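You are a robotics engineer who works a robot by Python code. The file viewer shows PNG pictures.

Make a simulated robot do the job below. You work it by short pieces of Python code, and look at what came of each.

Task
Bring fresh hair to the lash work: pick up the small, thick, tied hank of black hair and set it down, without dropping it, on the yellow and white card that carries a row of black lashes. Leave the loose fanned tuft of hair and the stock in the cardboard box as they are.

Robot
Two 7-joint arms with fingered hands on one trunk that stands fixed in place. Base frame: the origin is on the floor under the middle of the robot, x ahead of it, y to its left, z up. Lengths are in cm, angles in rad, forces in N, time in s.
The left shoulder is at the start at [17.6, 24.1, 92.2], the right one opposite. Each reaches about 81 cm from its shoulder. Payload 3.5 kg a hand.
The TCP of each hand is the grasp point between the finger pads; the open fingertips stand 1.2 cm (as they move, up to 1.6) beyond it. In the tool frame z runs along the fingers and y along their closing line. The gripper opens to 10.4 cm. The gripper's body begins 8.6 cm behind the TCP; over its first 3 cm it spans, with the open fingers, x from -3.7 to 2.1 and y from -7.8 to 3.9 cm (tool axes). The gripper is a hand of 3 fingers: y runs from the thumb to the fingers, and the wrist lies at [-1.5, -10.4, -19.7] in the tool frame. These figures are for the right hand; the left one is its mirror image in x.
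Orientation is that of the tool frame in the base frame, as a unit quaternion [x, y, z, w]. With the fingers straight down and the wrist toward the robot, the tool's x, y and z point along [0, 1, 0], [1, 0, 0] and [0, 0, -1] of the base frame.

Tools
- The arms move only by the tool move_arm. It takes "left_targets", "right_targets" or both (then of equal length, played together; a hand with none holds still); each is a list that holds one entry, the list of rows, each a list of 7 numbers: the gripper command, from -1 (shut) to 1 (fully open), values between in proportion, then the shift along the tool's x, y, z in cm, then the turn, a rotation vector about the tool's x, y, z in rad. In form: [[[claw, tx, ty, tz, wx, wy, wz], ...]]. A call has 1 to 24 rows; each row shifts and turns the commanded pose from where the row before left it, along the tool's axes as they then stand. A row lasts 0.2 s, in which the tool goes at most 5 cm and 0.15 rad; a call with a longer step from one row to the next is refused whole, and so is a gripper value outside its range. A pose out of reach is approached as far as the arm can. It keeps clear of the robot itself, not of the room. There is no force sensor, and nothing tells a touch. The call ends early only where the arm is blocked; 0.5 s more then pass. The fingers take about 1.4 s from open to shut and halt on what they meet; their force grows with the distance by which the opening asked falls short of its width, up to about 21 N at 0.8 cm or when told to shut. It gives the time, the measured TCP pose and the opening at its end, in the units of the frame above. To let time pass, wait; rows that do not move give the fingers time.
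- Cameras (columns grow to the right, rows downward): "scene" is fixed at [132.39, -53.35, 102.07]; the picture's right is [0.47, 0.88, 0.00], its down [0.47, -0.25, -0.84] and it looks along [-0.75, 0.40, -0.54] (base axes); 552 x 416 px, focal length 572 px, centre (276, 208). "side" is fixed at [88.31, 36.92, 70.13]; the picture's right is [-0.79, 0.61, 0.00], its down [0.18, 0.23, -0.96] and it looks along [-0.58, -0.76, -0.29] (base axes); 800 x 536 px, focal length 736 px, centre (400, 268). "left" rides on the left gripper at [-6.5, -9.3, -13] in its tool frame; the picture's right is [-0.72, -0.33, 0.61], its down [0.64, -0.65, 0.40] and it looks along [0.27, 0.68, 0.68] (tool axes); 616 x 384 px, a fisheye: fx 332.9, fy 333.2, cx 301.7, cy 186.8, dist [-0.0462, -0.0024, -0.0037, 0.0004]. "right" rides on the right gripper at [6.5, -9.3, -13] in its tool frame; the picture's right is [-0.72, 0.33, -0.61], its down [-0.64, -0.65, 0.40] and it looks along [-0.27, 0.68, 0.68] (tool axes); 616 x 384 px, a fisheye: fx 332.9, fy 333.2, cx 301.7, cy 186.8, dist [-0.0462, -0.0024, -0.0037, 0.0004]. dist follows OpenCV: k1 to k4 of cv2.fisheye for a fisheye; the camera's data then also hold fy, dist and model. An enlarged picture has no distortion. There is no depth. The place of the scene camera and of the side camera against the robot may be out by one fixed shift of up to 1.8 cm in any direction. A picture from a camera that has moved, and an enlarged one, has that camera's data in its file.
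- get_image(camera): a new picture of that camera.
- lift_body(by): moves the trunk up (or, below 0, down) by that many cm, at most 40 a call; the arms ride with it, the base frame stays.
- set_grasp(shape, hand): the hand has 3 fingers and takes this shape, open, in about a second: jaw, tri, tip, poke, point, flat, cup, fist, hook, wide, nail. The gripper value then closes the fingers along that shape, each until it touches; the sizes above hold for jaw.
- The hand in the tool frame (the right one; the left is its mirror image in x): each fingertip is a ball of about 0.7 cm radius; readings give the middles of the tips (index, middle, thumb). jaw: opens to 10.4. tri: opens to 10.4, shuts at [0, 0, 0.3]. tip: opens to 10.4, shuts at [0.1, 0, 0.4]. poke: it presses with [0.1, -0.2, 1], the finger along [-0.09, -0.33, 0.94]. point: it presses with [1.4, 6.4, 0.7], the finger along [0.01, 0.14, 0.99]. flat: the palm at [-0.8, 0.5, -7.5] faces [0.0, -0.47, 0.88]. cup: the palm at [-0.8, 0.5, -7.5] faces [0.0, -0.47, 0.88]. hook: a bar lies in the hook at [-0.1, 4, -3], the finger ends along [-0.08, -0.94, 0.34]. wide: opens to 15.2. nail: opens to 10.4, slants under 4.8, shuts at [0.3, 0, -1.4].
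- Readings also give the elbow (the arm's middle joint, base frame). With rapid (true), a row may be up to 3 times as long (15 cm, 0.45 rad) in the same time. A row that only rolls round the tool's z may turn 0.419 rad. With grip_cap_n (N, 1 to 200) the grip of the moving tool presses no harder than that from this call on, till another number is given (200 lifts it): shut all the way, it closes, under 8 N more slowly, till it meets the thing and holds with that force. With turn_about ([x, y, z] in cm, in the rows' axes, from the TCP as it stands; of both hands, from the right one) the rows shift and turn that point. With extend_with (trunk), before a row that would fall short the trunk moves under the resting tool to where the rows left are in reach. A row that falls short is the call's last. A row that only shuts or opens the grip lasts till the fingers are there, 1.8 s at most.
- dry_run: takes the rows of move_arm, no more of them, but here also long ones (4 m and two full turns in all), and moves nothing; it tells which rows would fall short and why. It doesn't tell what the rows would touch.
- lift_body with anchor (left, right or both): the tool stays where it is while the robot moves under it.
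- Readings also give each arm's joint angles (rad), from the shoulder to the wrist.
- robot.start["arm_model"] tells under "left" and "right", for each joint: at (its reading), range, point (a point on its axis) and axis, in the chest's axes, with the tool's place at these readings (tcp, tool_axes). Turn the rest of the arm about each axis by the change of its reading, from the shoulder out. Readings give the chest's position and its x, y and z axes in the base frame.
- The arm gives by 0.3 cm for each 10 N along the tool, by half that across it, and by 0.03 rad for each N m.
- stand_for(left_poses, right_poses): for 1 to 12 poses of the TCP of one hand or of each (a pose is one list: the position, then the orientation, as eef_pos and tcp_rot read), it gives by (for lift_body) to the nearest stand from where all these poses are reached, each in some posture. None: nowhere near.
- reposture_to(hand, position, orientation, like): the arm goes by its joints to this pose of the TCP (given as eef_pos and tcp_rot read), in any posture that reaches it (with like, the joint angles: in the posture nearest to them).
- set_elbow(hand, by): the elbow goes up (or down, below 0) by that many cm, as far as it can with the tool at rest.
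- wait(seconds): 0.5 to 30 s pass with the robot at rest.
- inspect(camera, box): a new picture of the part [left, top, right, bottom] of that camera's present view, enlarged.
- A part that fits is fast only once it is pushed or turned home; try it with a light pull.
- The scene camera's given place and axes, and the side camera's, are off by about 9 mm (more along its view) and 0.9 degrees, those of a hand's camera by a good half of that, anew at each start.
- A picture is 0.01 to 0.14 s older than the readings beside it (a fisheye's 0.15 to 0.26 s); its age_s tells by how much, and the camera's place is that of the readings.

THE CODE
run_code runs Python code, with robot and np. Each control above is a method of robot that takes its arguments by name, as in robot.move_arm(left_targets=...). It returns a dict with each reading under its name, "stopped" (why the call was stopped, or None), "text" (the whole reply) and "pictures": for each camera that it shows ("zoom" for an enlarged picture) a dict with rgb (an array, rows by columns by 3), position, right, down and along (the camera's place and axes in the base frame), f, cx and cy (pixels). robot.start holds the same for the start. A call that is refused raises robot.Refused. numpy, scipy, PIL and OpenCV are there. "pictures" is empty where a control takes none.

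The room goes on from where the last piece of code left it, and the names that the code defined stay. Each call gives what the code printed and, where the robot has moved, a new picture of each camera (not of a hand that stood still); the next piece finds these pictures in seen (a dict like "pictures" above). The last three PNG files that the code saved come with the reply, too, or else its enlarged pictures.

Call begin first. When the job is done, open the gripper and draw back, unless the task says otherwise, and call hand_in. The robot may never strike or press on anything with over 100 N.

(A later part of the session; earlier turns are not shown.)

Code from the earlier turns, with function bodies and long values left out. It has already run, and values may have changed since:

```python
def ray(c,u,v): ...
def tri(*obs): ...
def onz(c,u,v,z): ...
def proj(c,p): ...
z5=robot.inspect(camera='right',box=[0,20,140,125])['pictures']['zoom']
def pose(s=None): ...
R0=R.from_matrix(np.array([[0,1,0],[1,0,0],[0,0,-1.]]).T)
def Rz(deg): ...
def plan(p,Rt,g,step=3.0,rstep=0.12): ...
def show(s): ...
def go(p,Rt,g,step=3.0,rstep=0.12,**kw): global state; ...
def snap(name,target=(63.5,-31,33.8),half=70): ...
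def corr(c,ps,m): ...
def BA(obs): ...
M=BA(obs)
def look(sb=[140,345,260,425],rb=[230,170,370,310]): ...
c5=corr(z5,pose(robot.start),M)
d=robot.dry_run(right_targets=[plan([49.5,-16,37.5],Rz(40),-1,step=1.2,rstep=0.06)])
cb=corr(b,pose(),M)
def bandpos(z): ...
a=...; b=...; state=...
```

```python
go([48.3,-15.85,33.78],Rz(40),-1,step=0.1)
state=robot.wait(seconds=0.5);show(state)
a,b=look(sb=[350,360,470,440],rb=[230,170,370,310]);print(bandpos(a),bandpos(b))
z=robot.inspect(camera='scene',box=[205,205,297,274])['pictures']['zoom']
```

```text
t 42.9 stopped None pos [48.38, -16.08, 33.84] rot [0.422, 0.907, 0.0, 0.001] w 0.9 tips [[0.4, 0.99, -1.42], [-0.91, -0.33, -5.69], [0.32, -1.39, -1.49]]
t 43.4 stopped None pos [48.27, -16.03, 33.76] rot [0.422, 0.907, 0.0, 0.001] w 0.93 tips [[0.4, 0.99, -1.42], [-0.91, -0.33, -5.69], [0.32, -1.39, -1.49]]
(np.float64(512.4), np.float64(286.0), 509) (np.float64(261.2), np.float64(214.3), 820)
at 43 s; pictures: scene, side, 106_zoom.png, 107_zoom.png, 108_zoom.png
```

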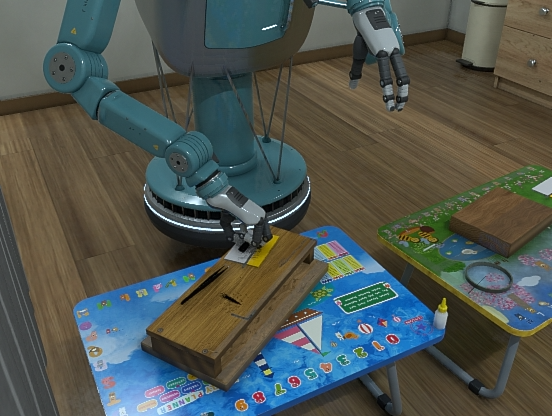

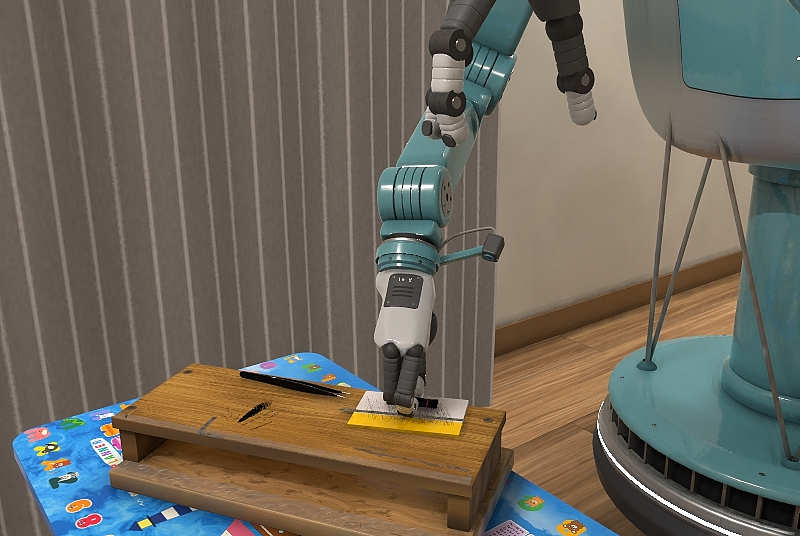

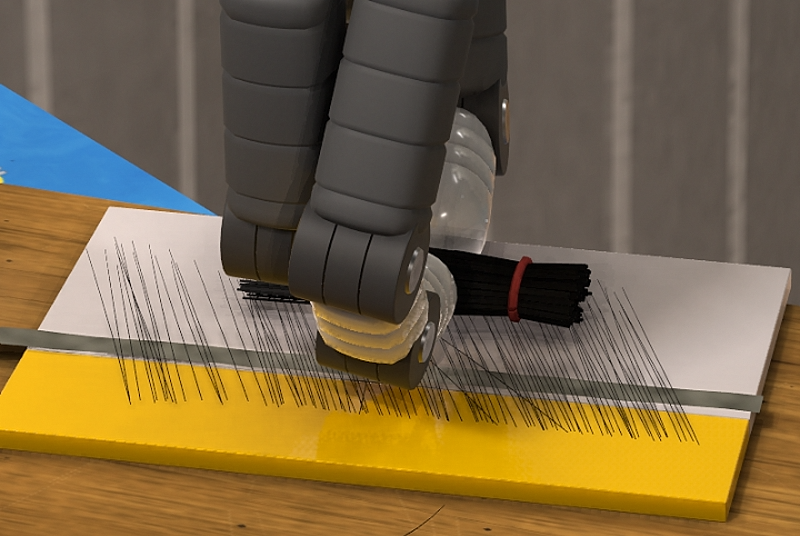

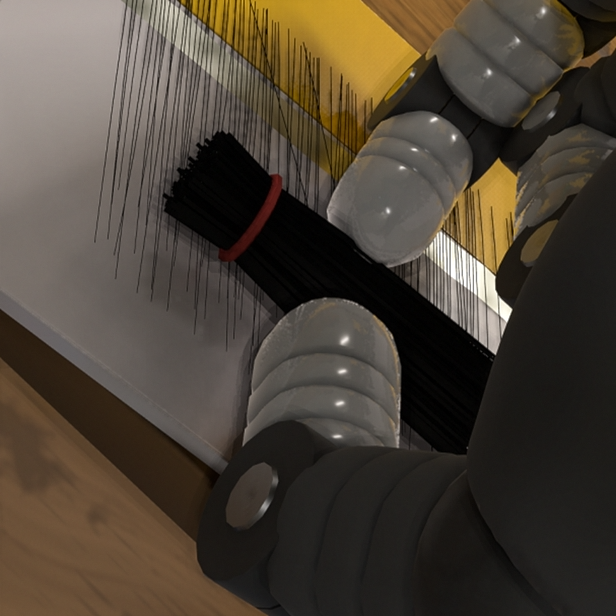

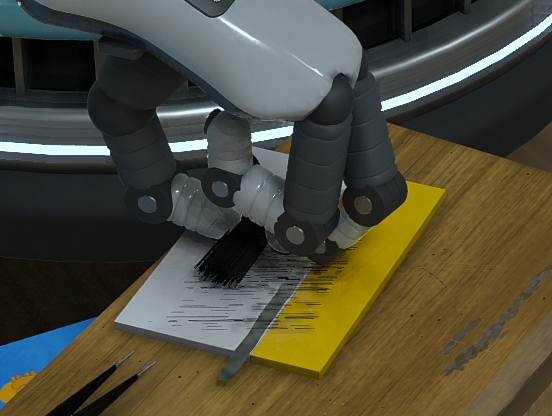

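```python
state=robot.move_arm(right_targets=[[[-0.68,0,0,0,0,0,0]]]);show(state)
state=robot.move_arm(right_targets=[[[-0.56,0,0,0,0,0,0]]]);show(state)
state=robot.wait(seconds=0.5);show(state)
a,b=look(sb=[350,360,470,440],rb=[230,170,370,310]);print(bandpos(a),bandpos(b))
z=robot.inspect(camera='scene',box=[205,205,297,274])['pictures']['zoom']
```

```text
t 44.4 stopped None pos [48.27, -15.99, 33.7] rot [0.422, 0.907, 0.0, 0.001] w 1.63 tips [[0.34, 1.47, -1.41], [-0.91, -0.33, -5.69], [0.28, -1.85, -1.48]]
t 45.2 stopped None pos [48.3, -15.98, 33.71] rot [0.422, 0.907, 0.0, 0.001] w 2.37 tips [[0.16, 1.87, -1.36], [-0.92, -0.36, -4.78], [0.22, -1.97, -1.53]]
t 45.8 stopped None pos [48.3, -15.98, 33.71] rot [0.422, 0.907, 0.0, 0.001] w 2.4 tips [[0.16, 1.87, -1.36], [-0.92, -0.36, -4.78], [0.22, -1.97, -1.53]]
(np.float64(504.5), np.float64(299.7), 549) (np.float64(280.8), np.float64(187.3), 811)
at 46 s; pictures: scene, right, side, 113_zoom.png, 114_zoom.png, 115_zoom.png
```

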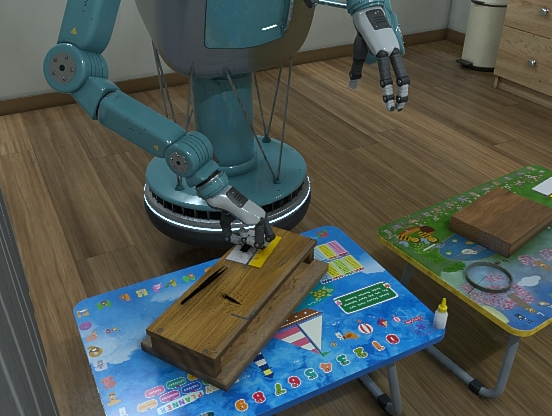

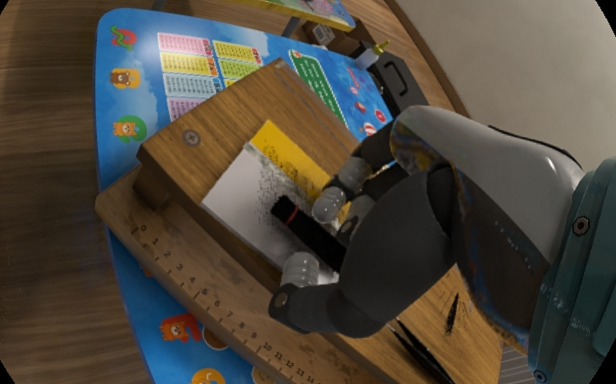

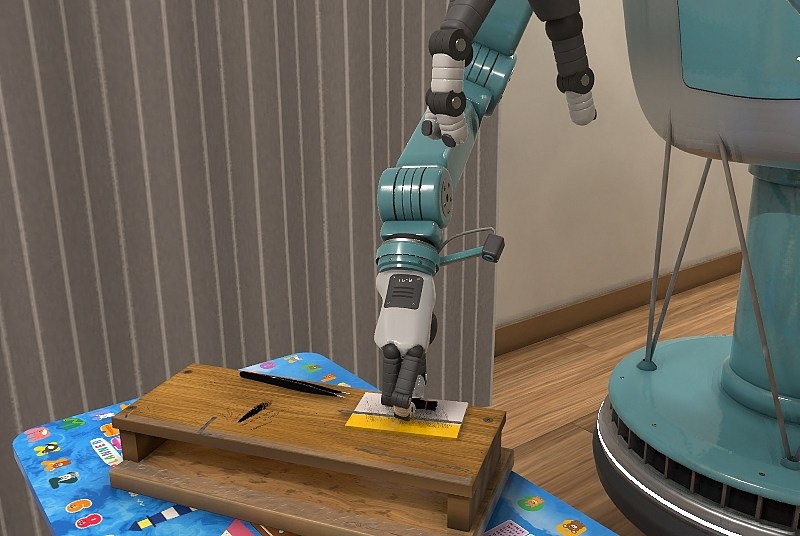

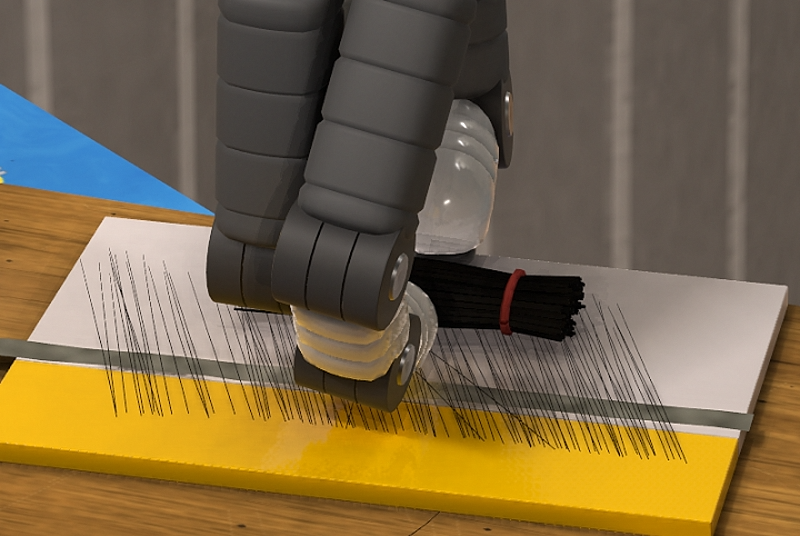

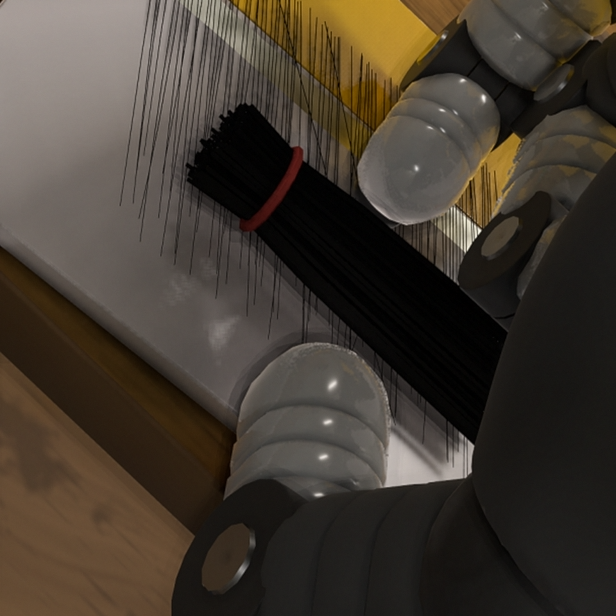

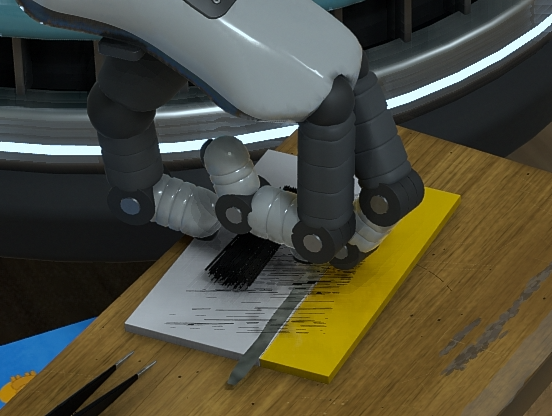

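```python
go([48.32,-15.83,34.3],Rz(40),-0.56,step=0.25)
go([48.35,-15.8,36.3],Rz(40),-0.56,step=0.5)
state=robot.wait(seconds=0.5);show(state)
a,b=look(sb=[340,360,475,450],rb=[190,140,370,320])
z=robot.inspect(camera='scene',box=[205,205,297,274])['pictures']['zoom']
```

```text
t 46.6 stopped None pos [48.27, -15.93, 34.26] rot [0.422, 0.907, 0.0, 0.001] w 2.4 tips [[0.16, 1.87, -1.36], [-0.92, -0.36, -4.78], [0.22, -1.97, -1.53]]
t 48.0 stopped None pos [48.39, -15.88, 36.37] rot [0.422, 0.907, 0.0, 0.001] w 2.4 tips [[0.16, 1.87, -1.36], [-0.92, -0.36, -4.78], [0.22, -1.97, -1.53]]
t 48.5 stopped None pos [48.39, -15.87, 36.36] rot [0.422, 0.907, 0.0, 0.001] w 2.4 tips [[0.16, 1.87, -1.36], [-0.92, -0.36, -4.78], [0.22, -1.97, -1.53]]
at 49 s; pictures: scene, right, side, 120_zoom.png, 121_zoom.png, 122_zoom.png
```

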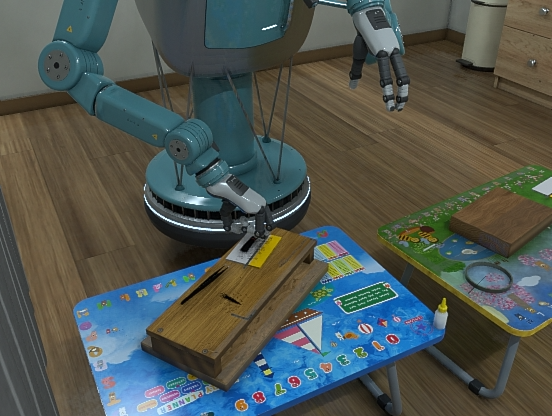

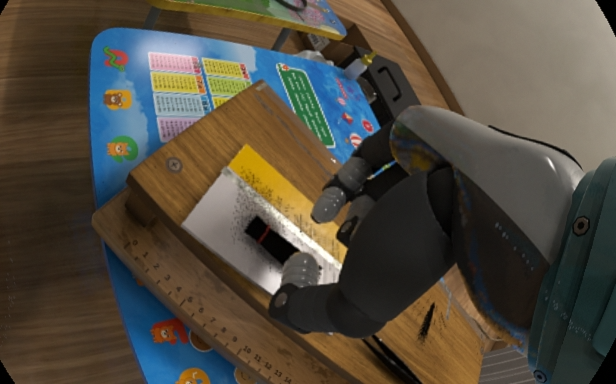

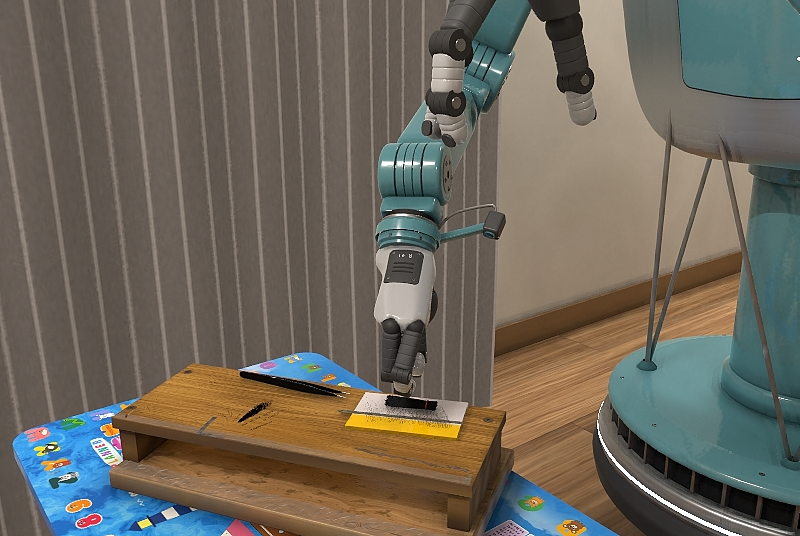

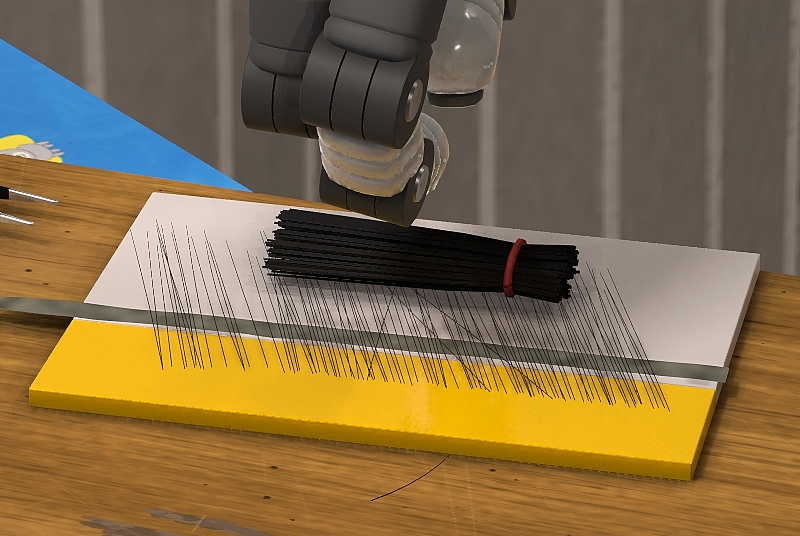

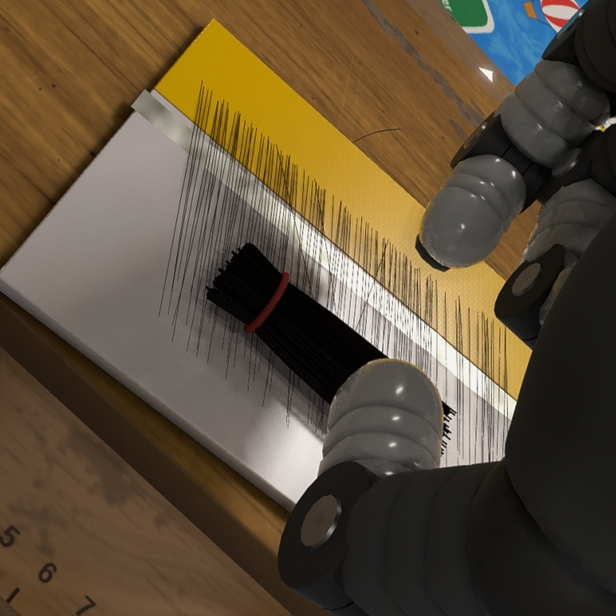

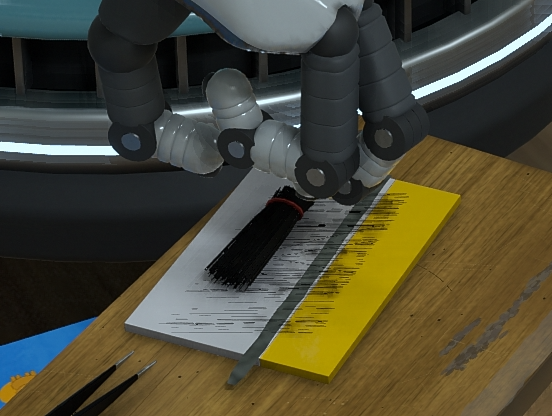

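```python
go([48.35,-17,46],Rz(40),-0.56,step=2)
state=robot.move_arm(right_targets=[[[1,0,0,0,0,0,0]]]);show(state)
go([42,-40,50],R0,1,step=3)
state=robot.wait(seconds=3);show(state)
a=robot.inspect(camera='side',box=[330,360,490,467])['pictures']['zoom']
b=robot.inspect(camera='scene',box=[140,215,330,365])['pictures']['zoom']
c=robot.inspect(camera='left',box=[510,60,616,330])['pictures']['zoom']
```

```text
t 49.9 stopped None pos [48.54, -17.01, 46.03] rot [0.422, 0.907, 0.0, 0.001] w 2.4 tips [[0.16, 1.87, -1.36], [-0.92, -0.36, -4.78], [0.22, -1.97, -1.53]]
t 55.1 stopped None pos [48.56, -16.99, 46.0] rot [0.422, 0.907, 0.0, 0.001] w 9.87 tips [[-0.01, 5.79, 0.3], [-0.92, -0.36, -4.78], [0.04, -5.97, 0.11]]
t 57.4 stopped None pos [42.02, -40.12, 49.86] rot [0.707, 0.708, 0.0, 0.0] w 9.87 tips [[-0.01, 5.79, 0.3], [-0.92, -0.36, -4.78], [0.04, -5.97, 0.11]]
t 60.4 stopped None pos [42.03, -40.08, 49.86] rot [0.706, 0.708, -0.002, 0.001] w 9.87 tips [[-0.01, 5.79, 0.3], [-0.92, -0.36, -4.78], [0.04, -5.97, 0.11]]
at 60 s; pictures: scene, right, side, 128_zoom.png, 129_zoom.png, 130_zoom.png
```

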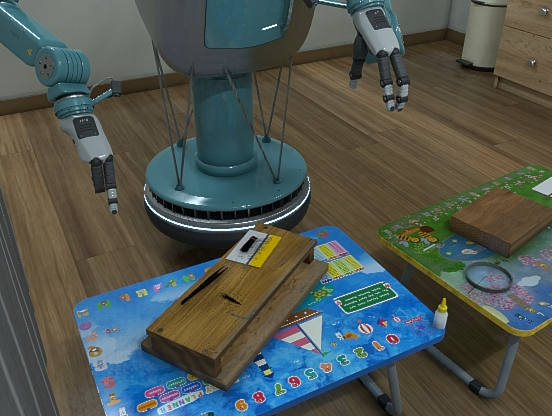

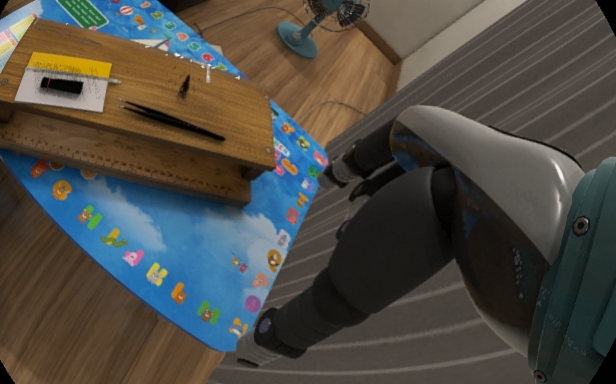

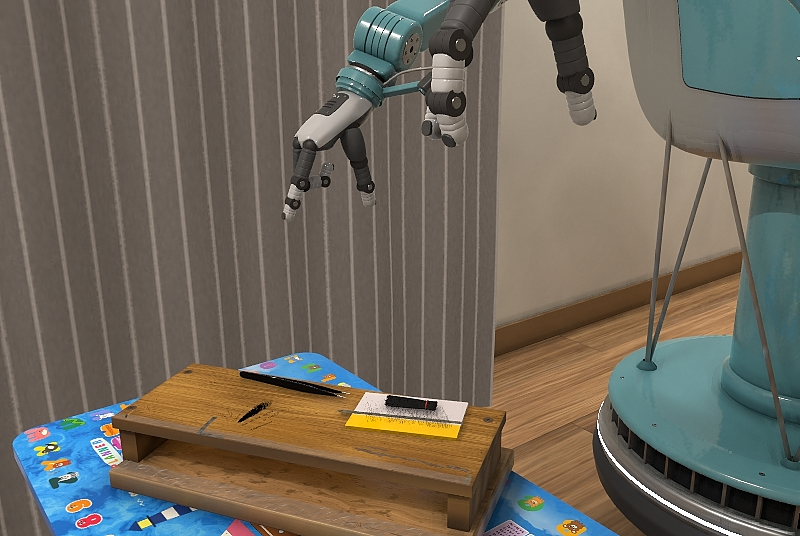

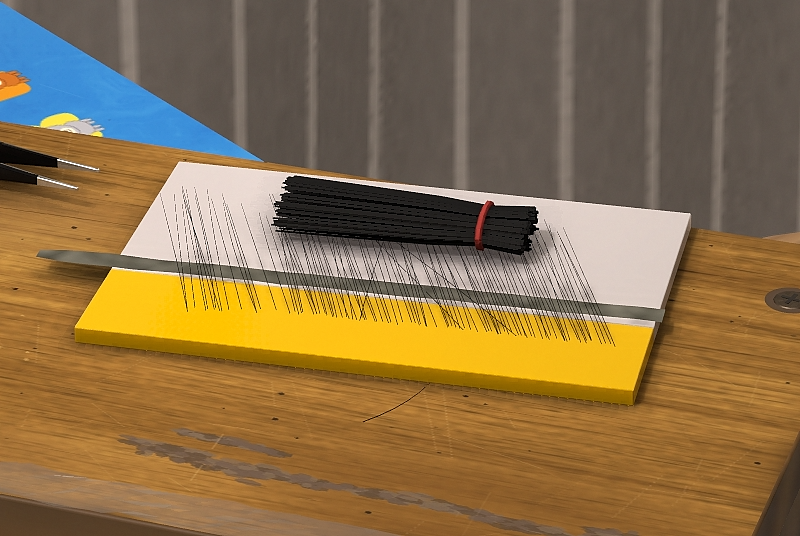

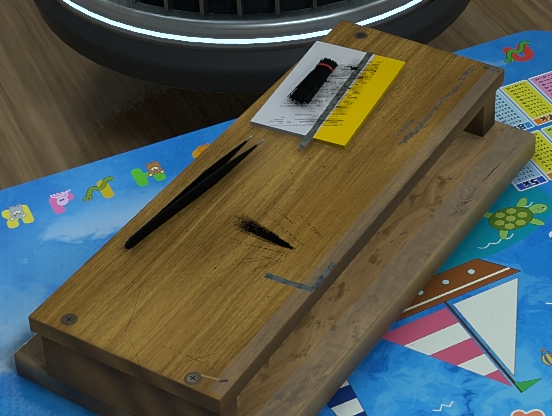

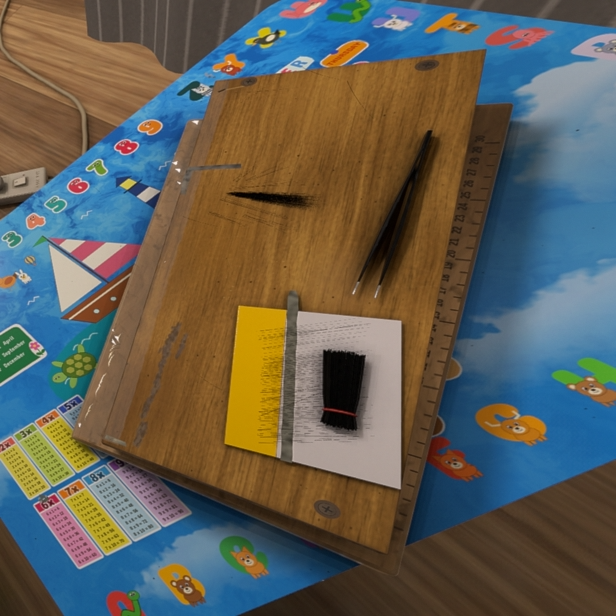

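Request:
hand_in()

```text
Handed in.
```

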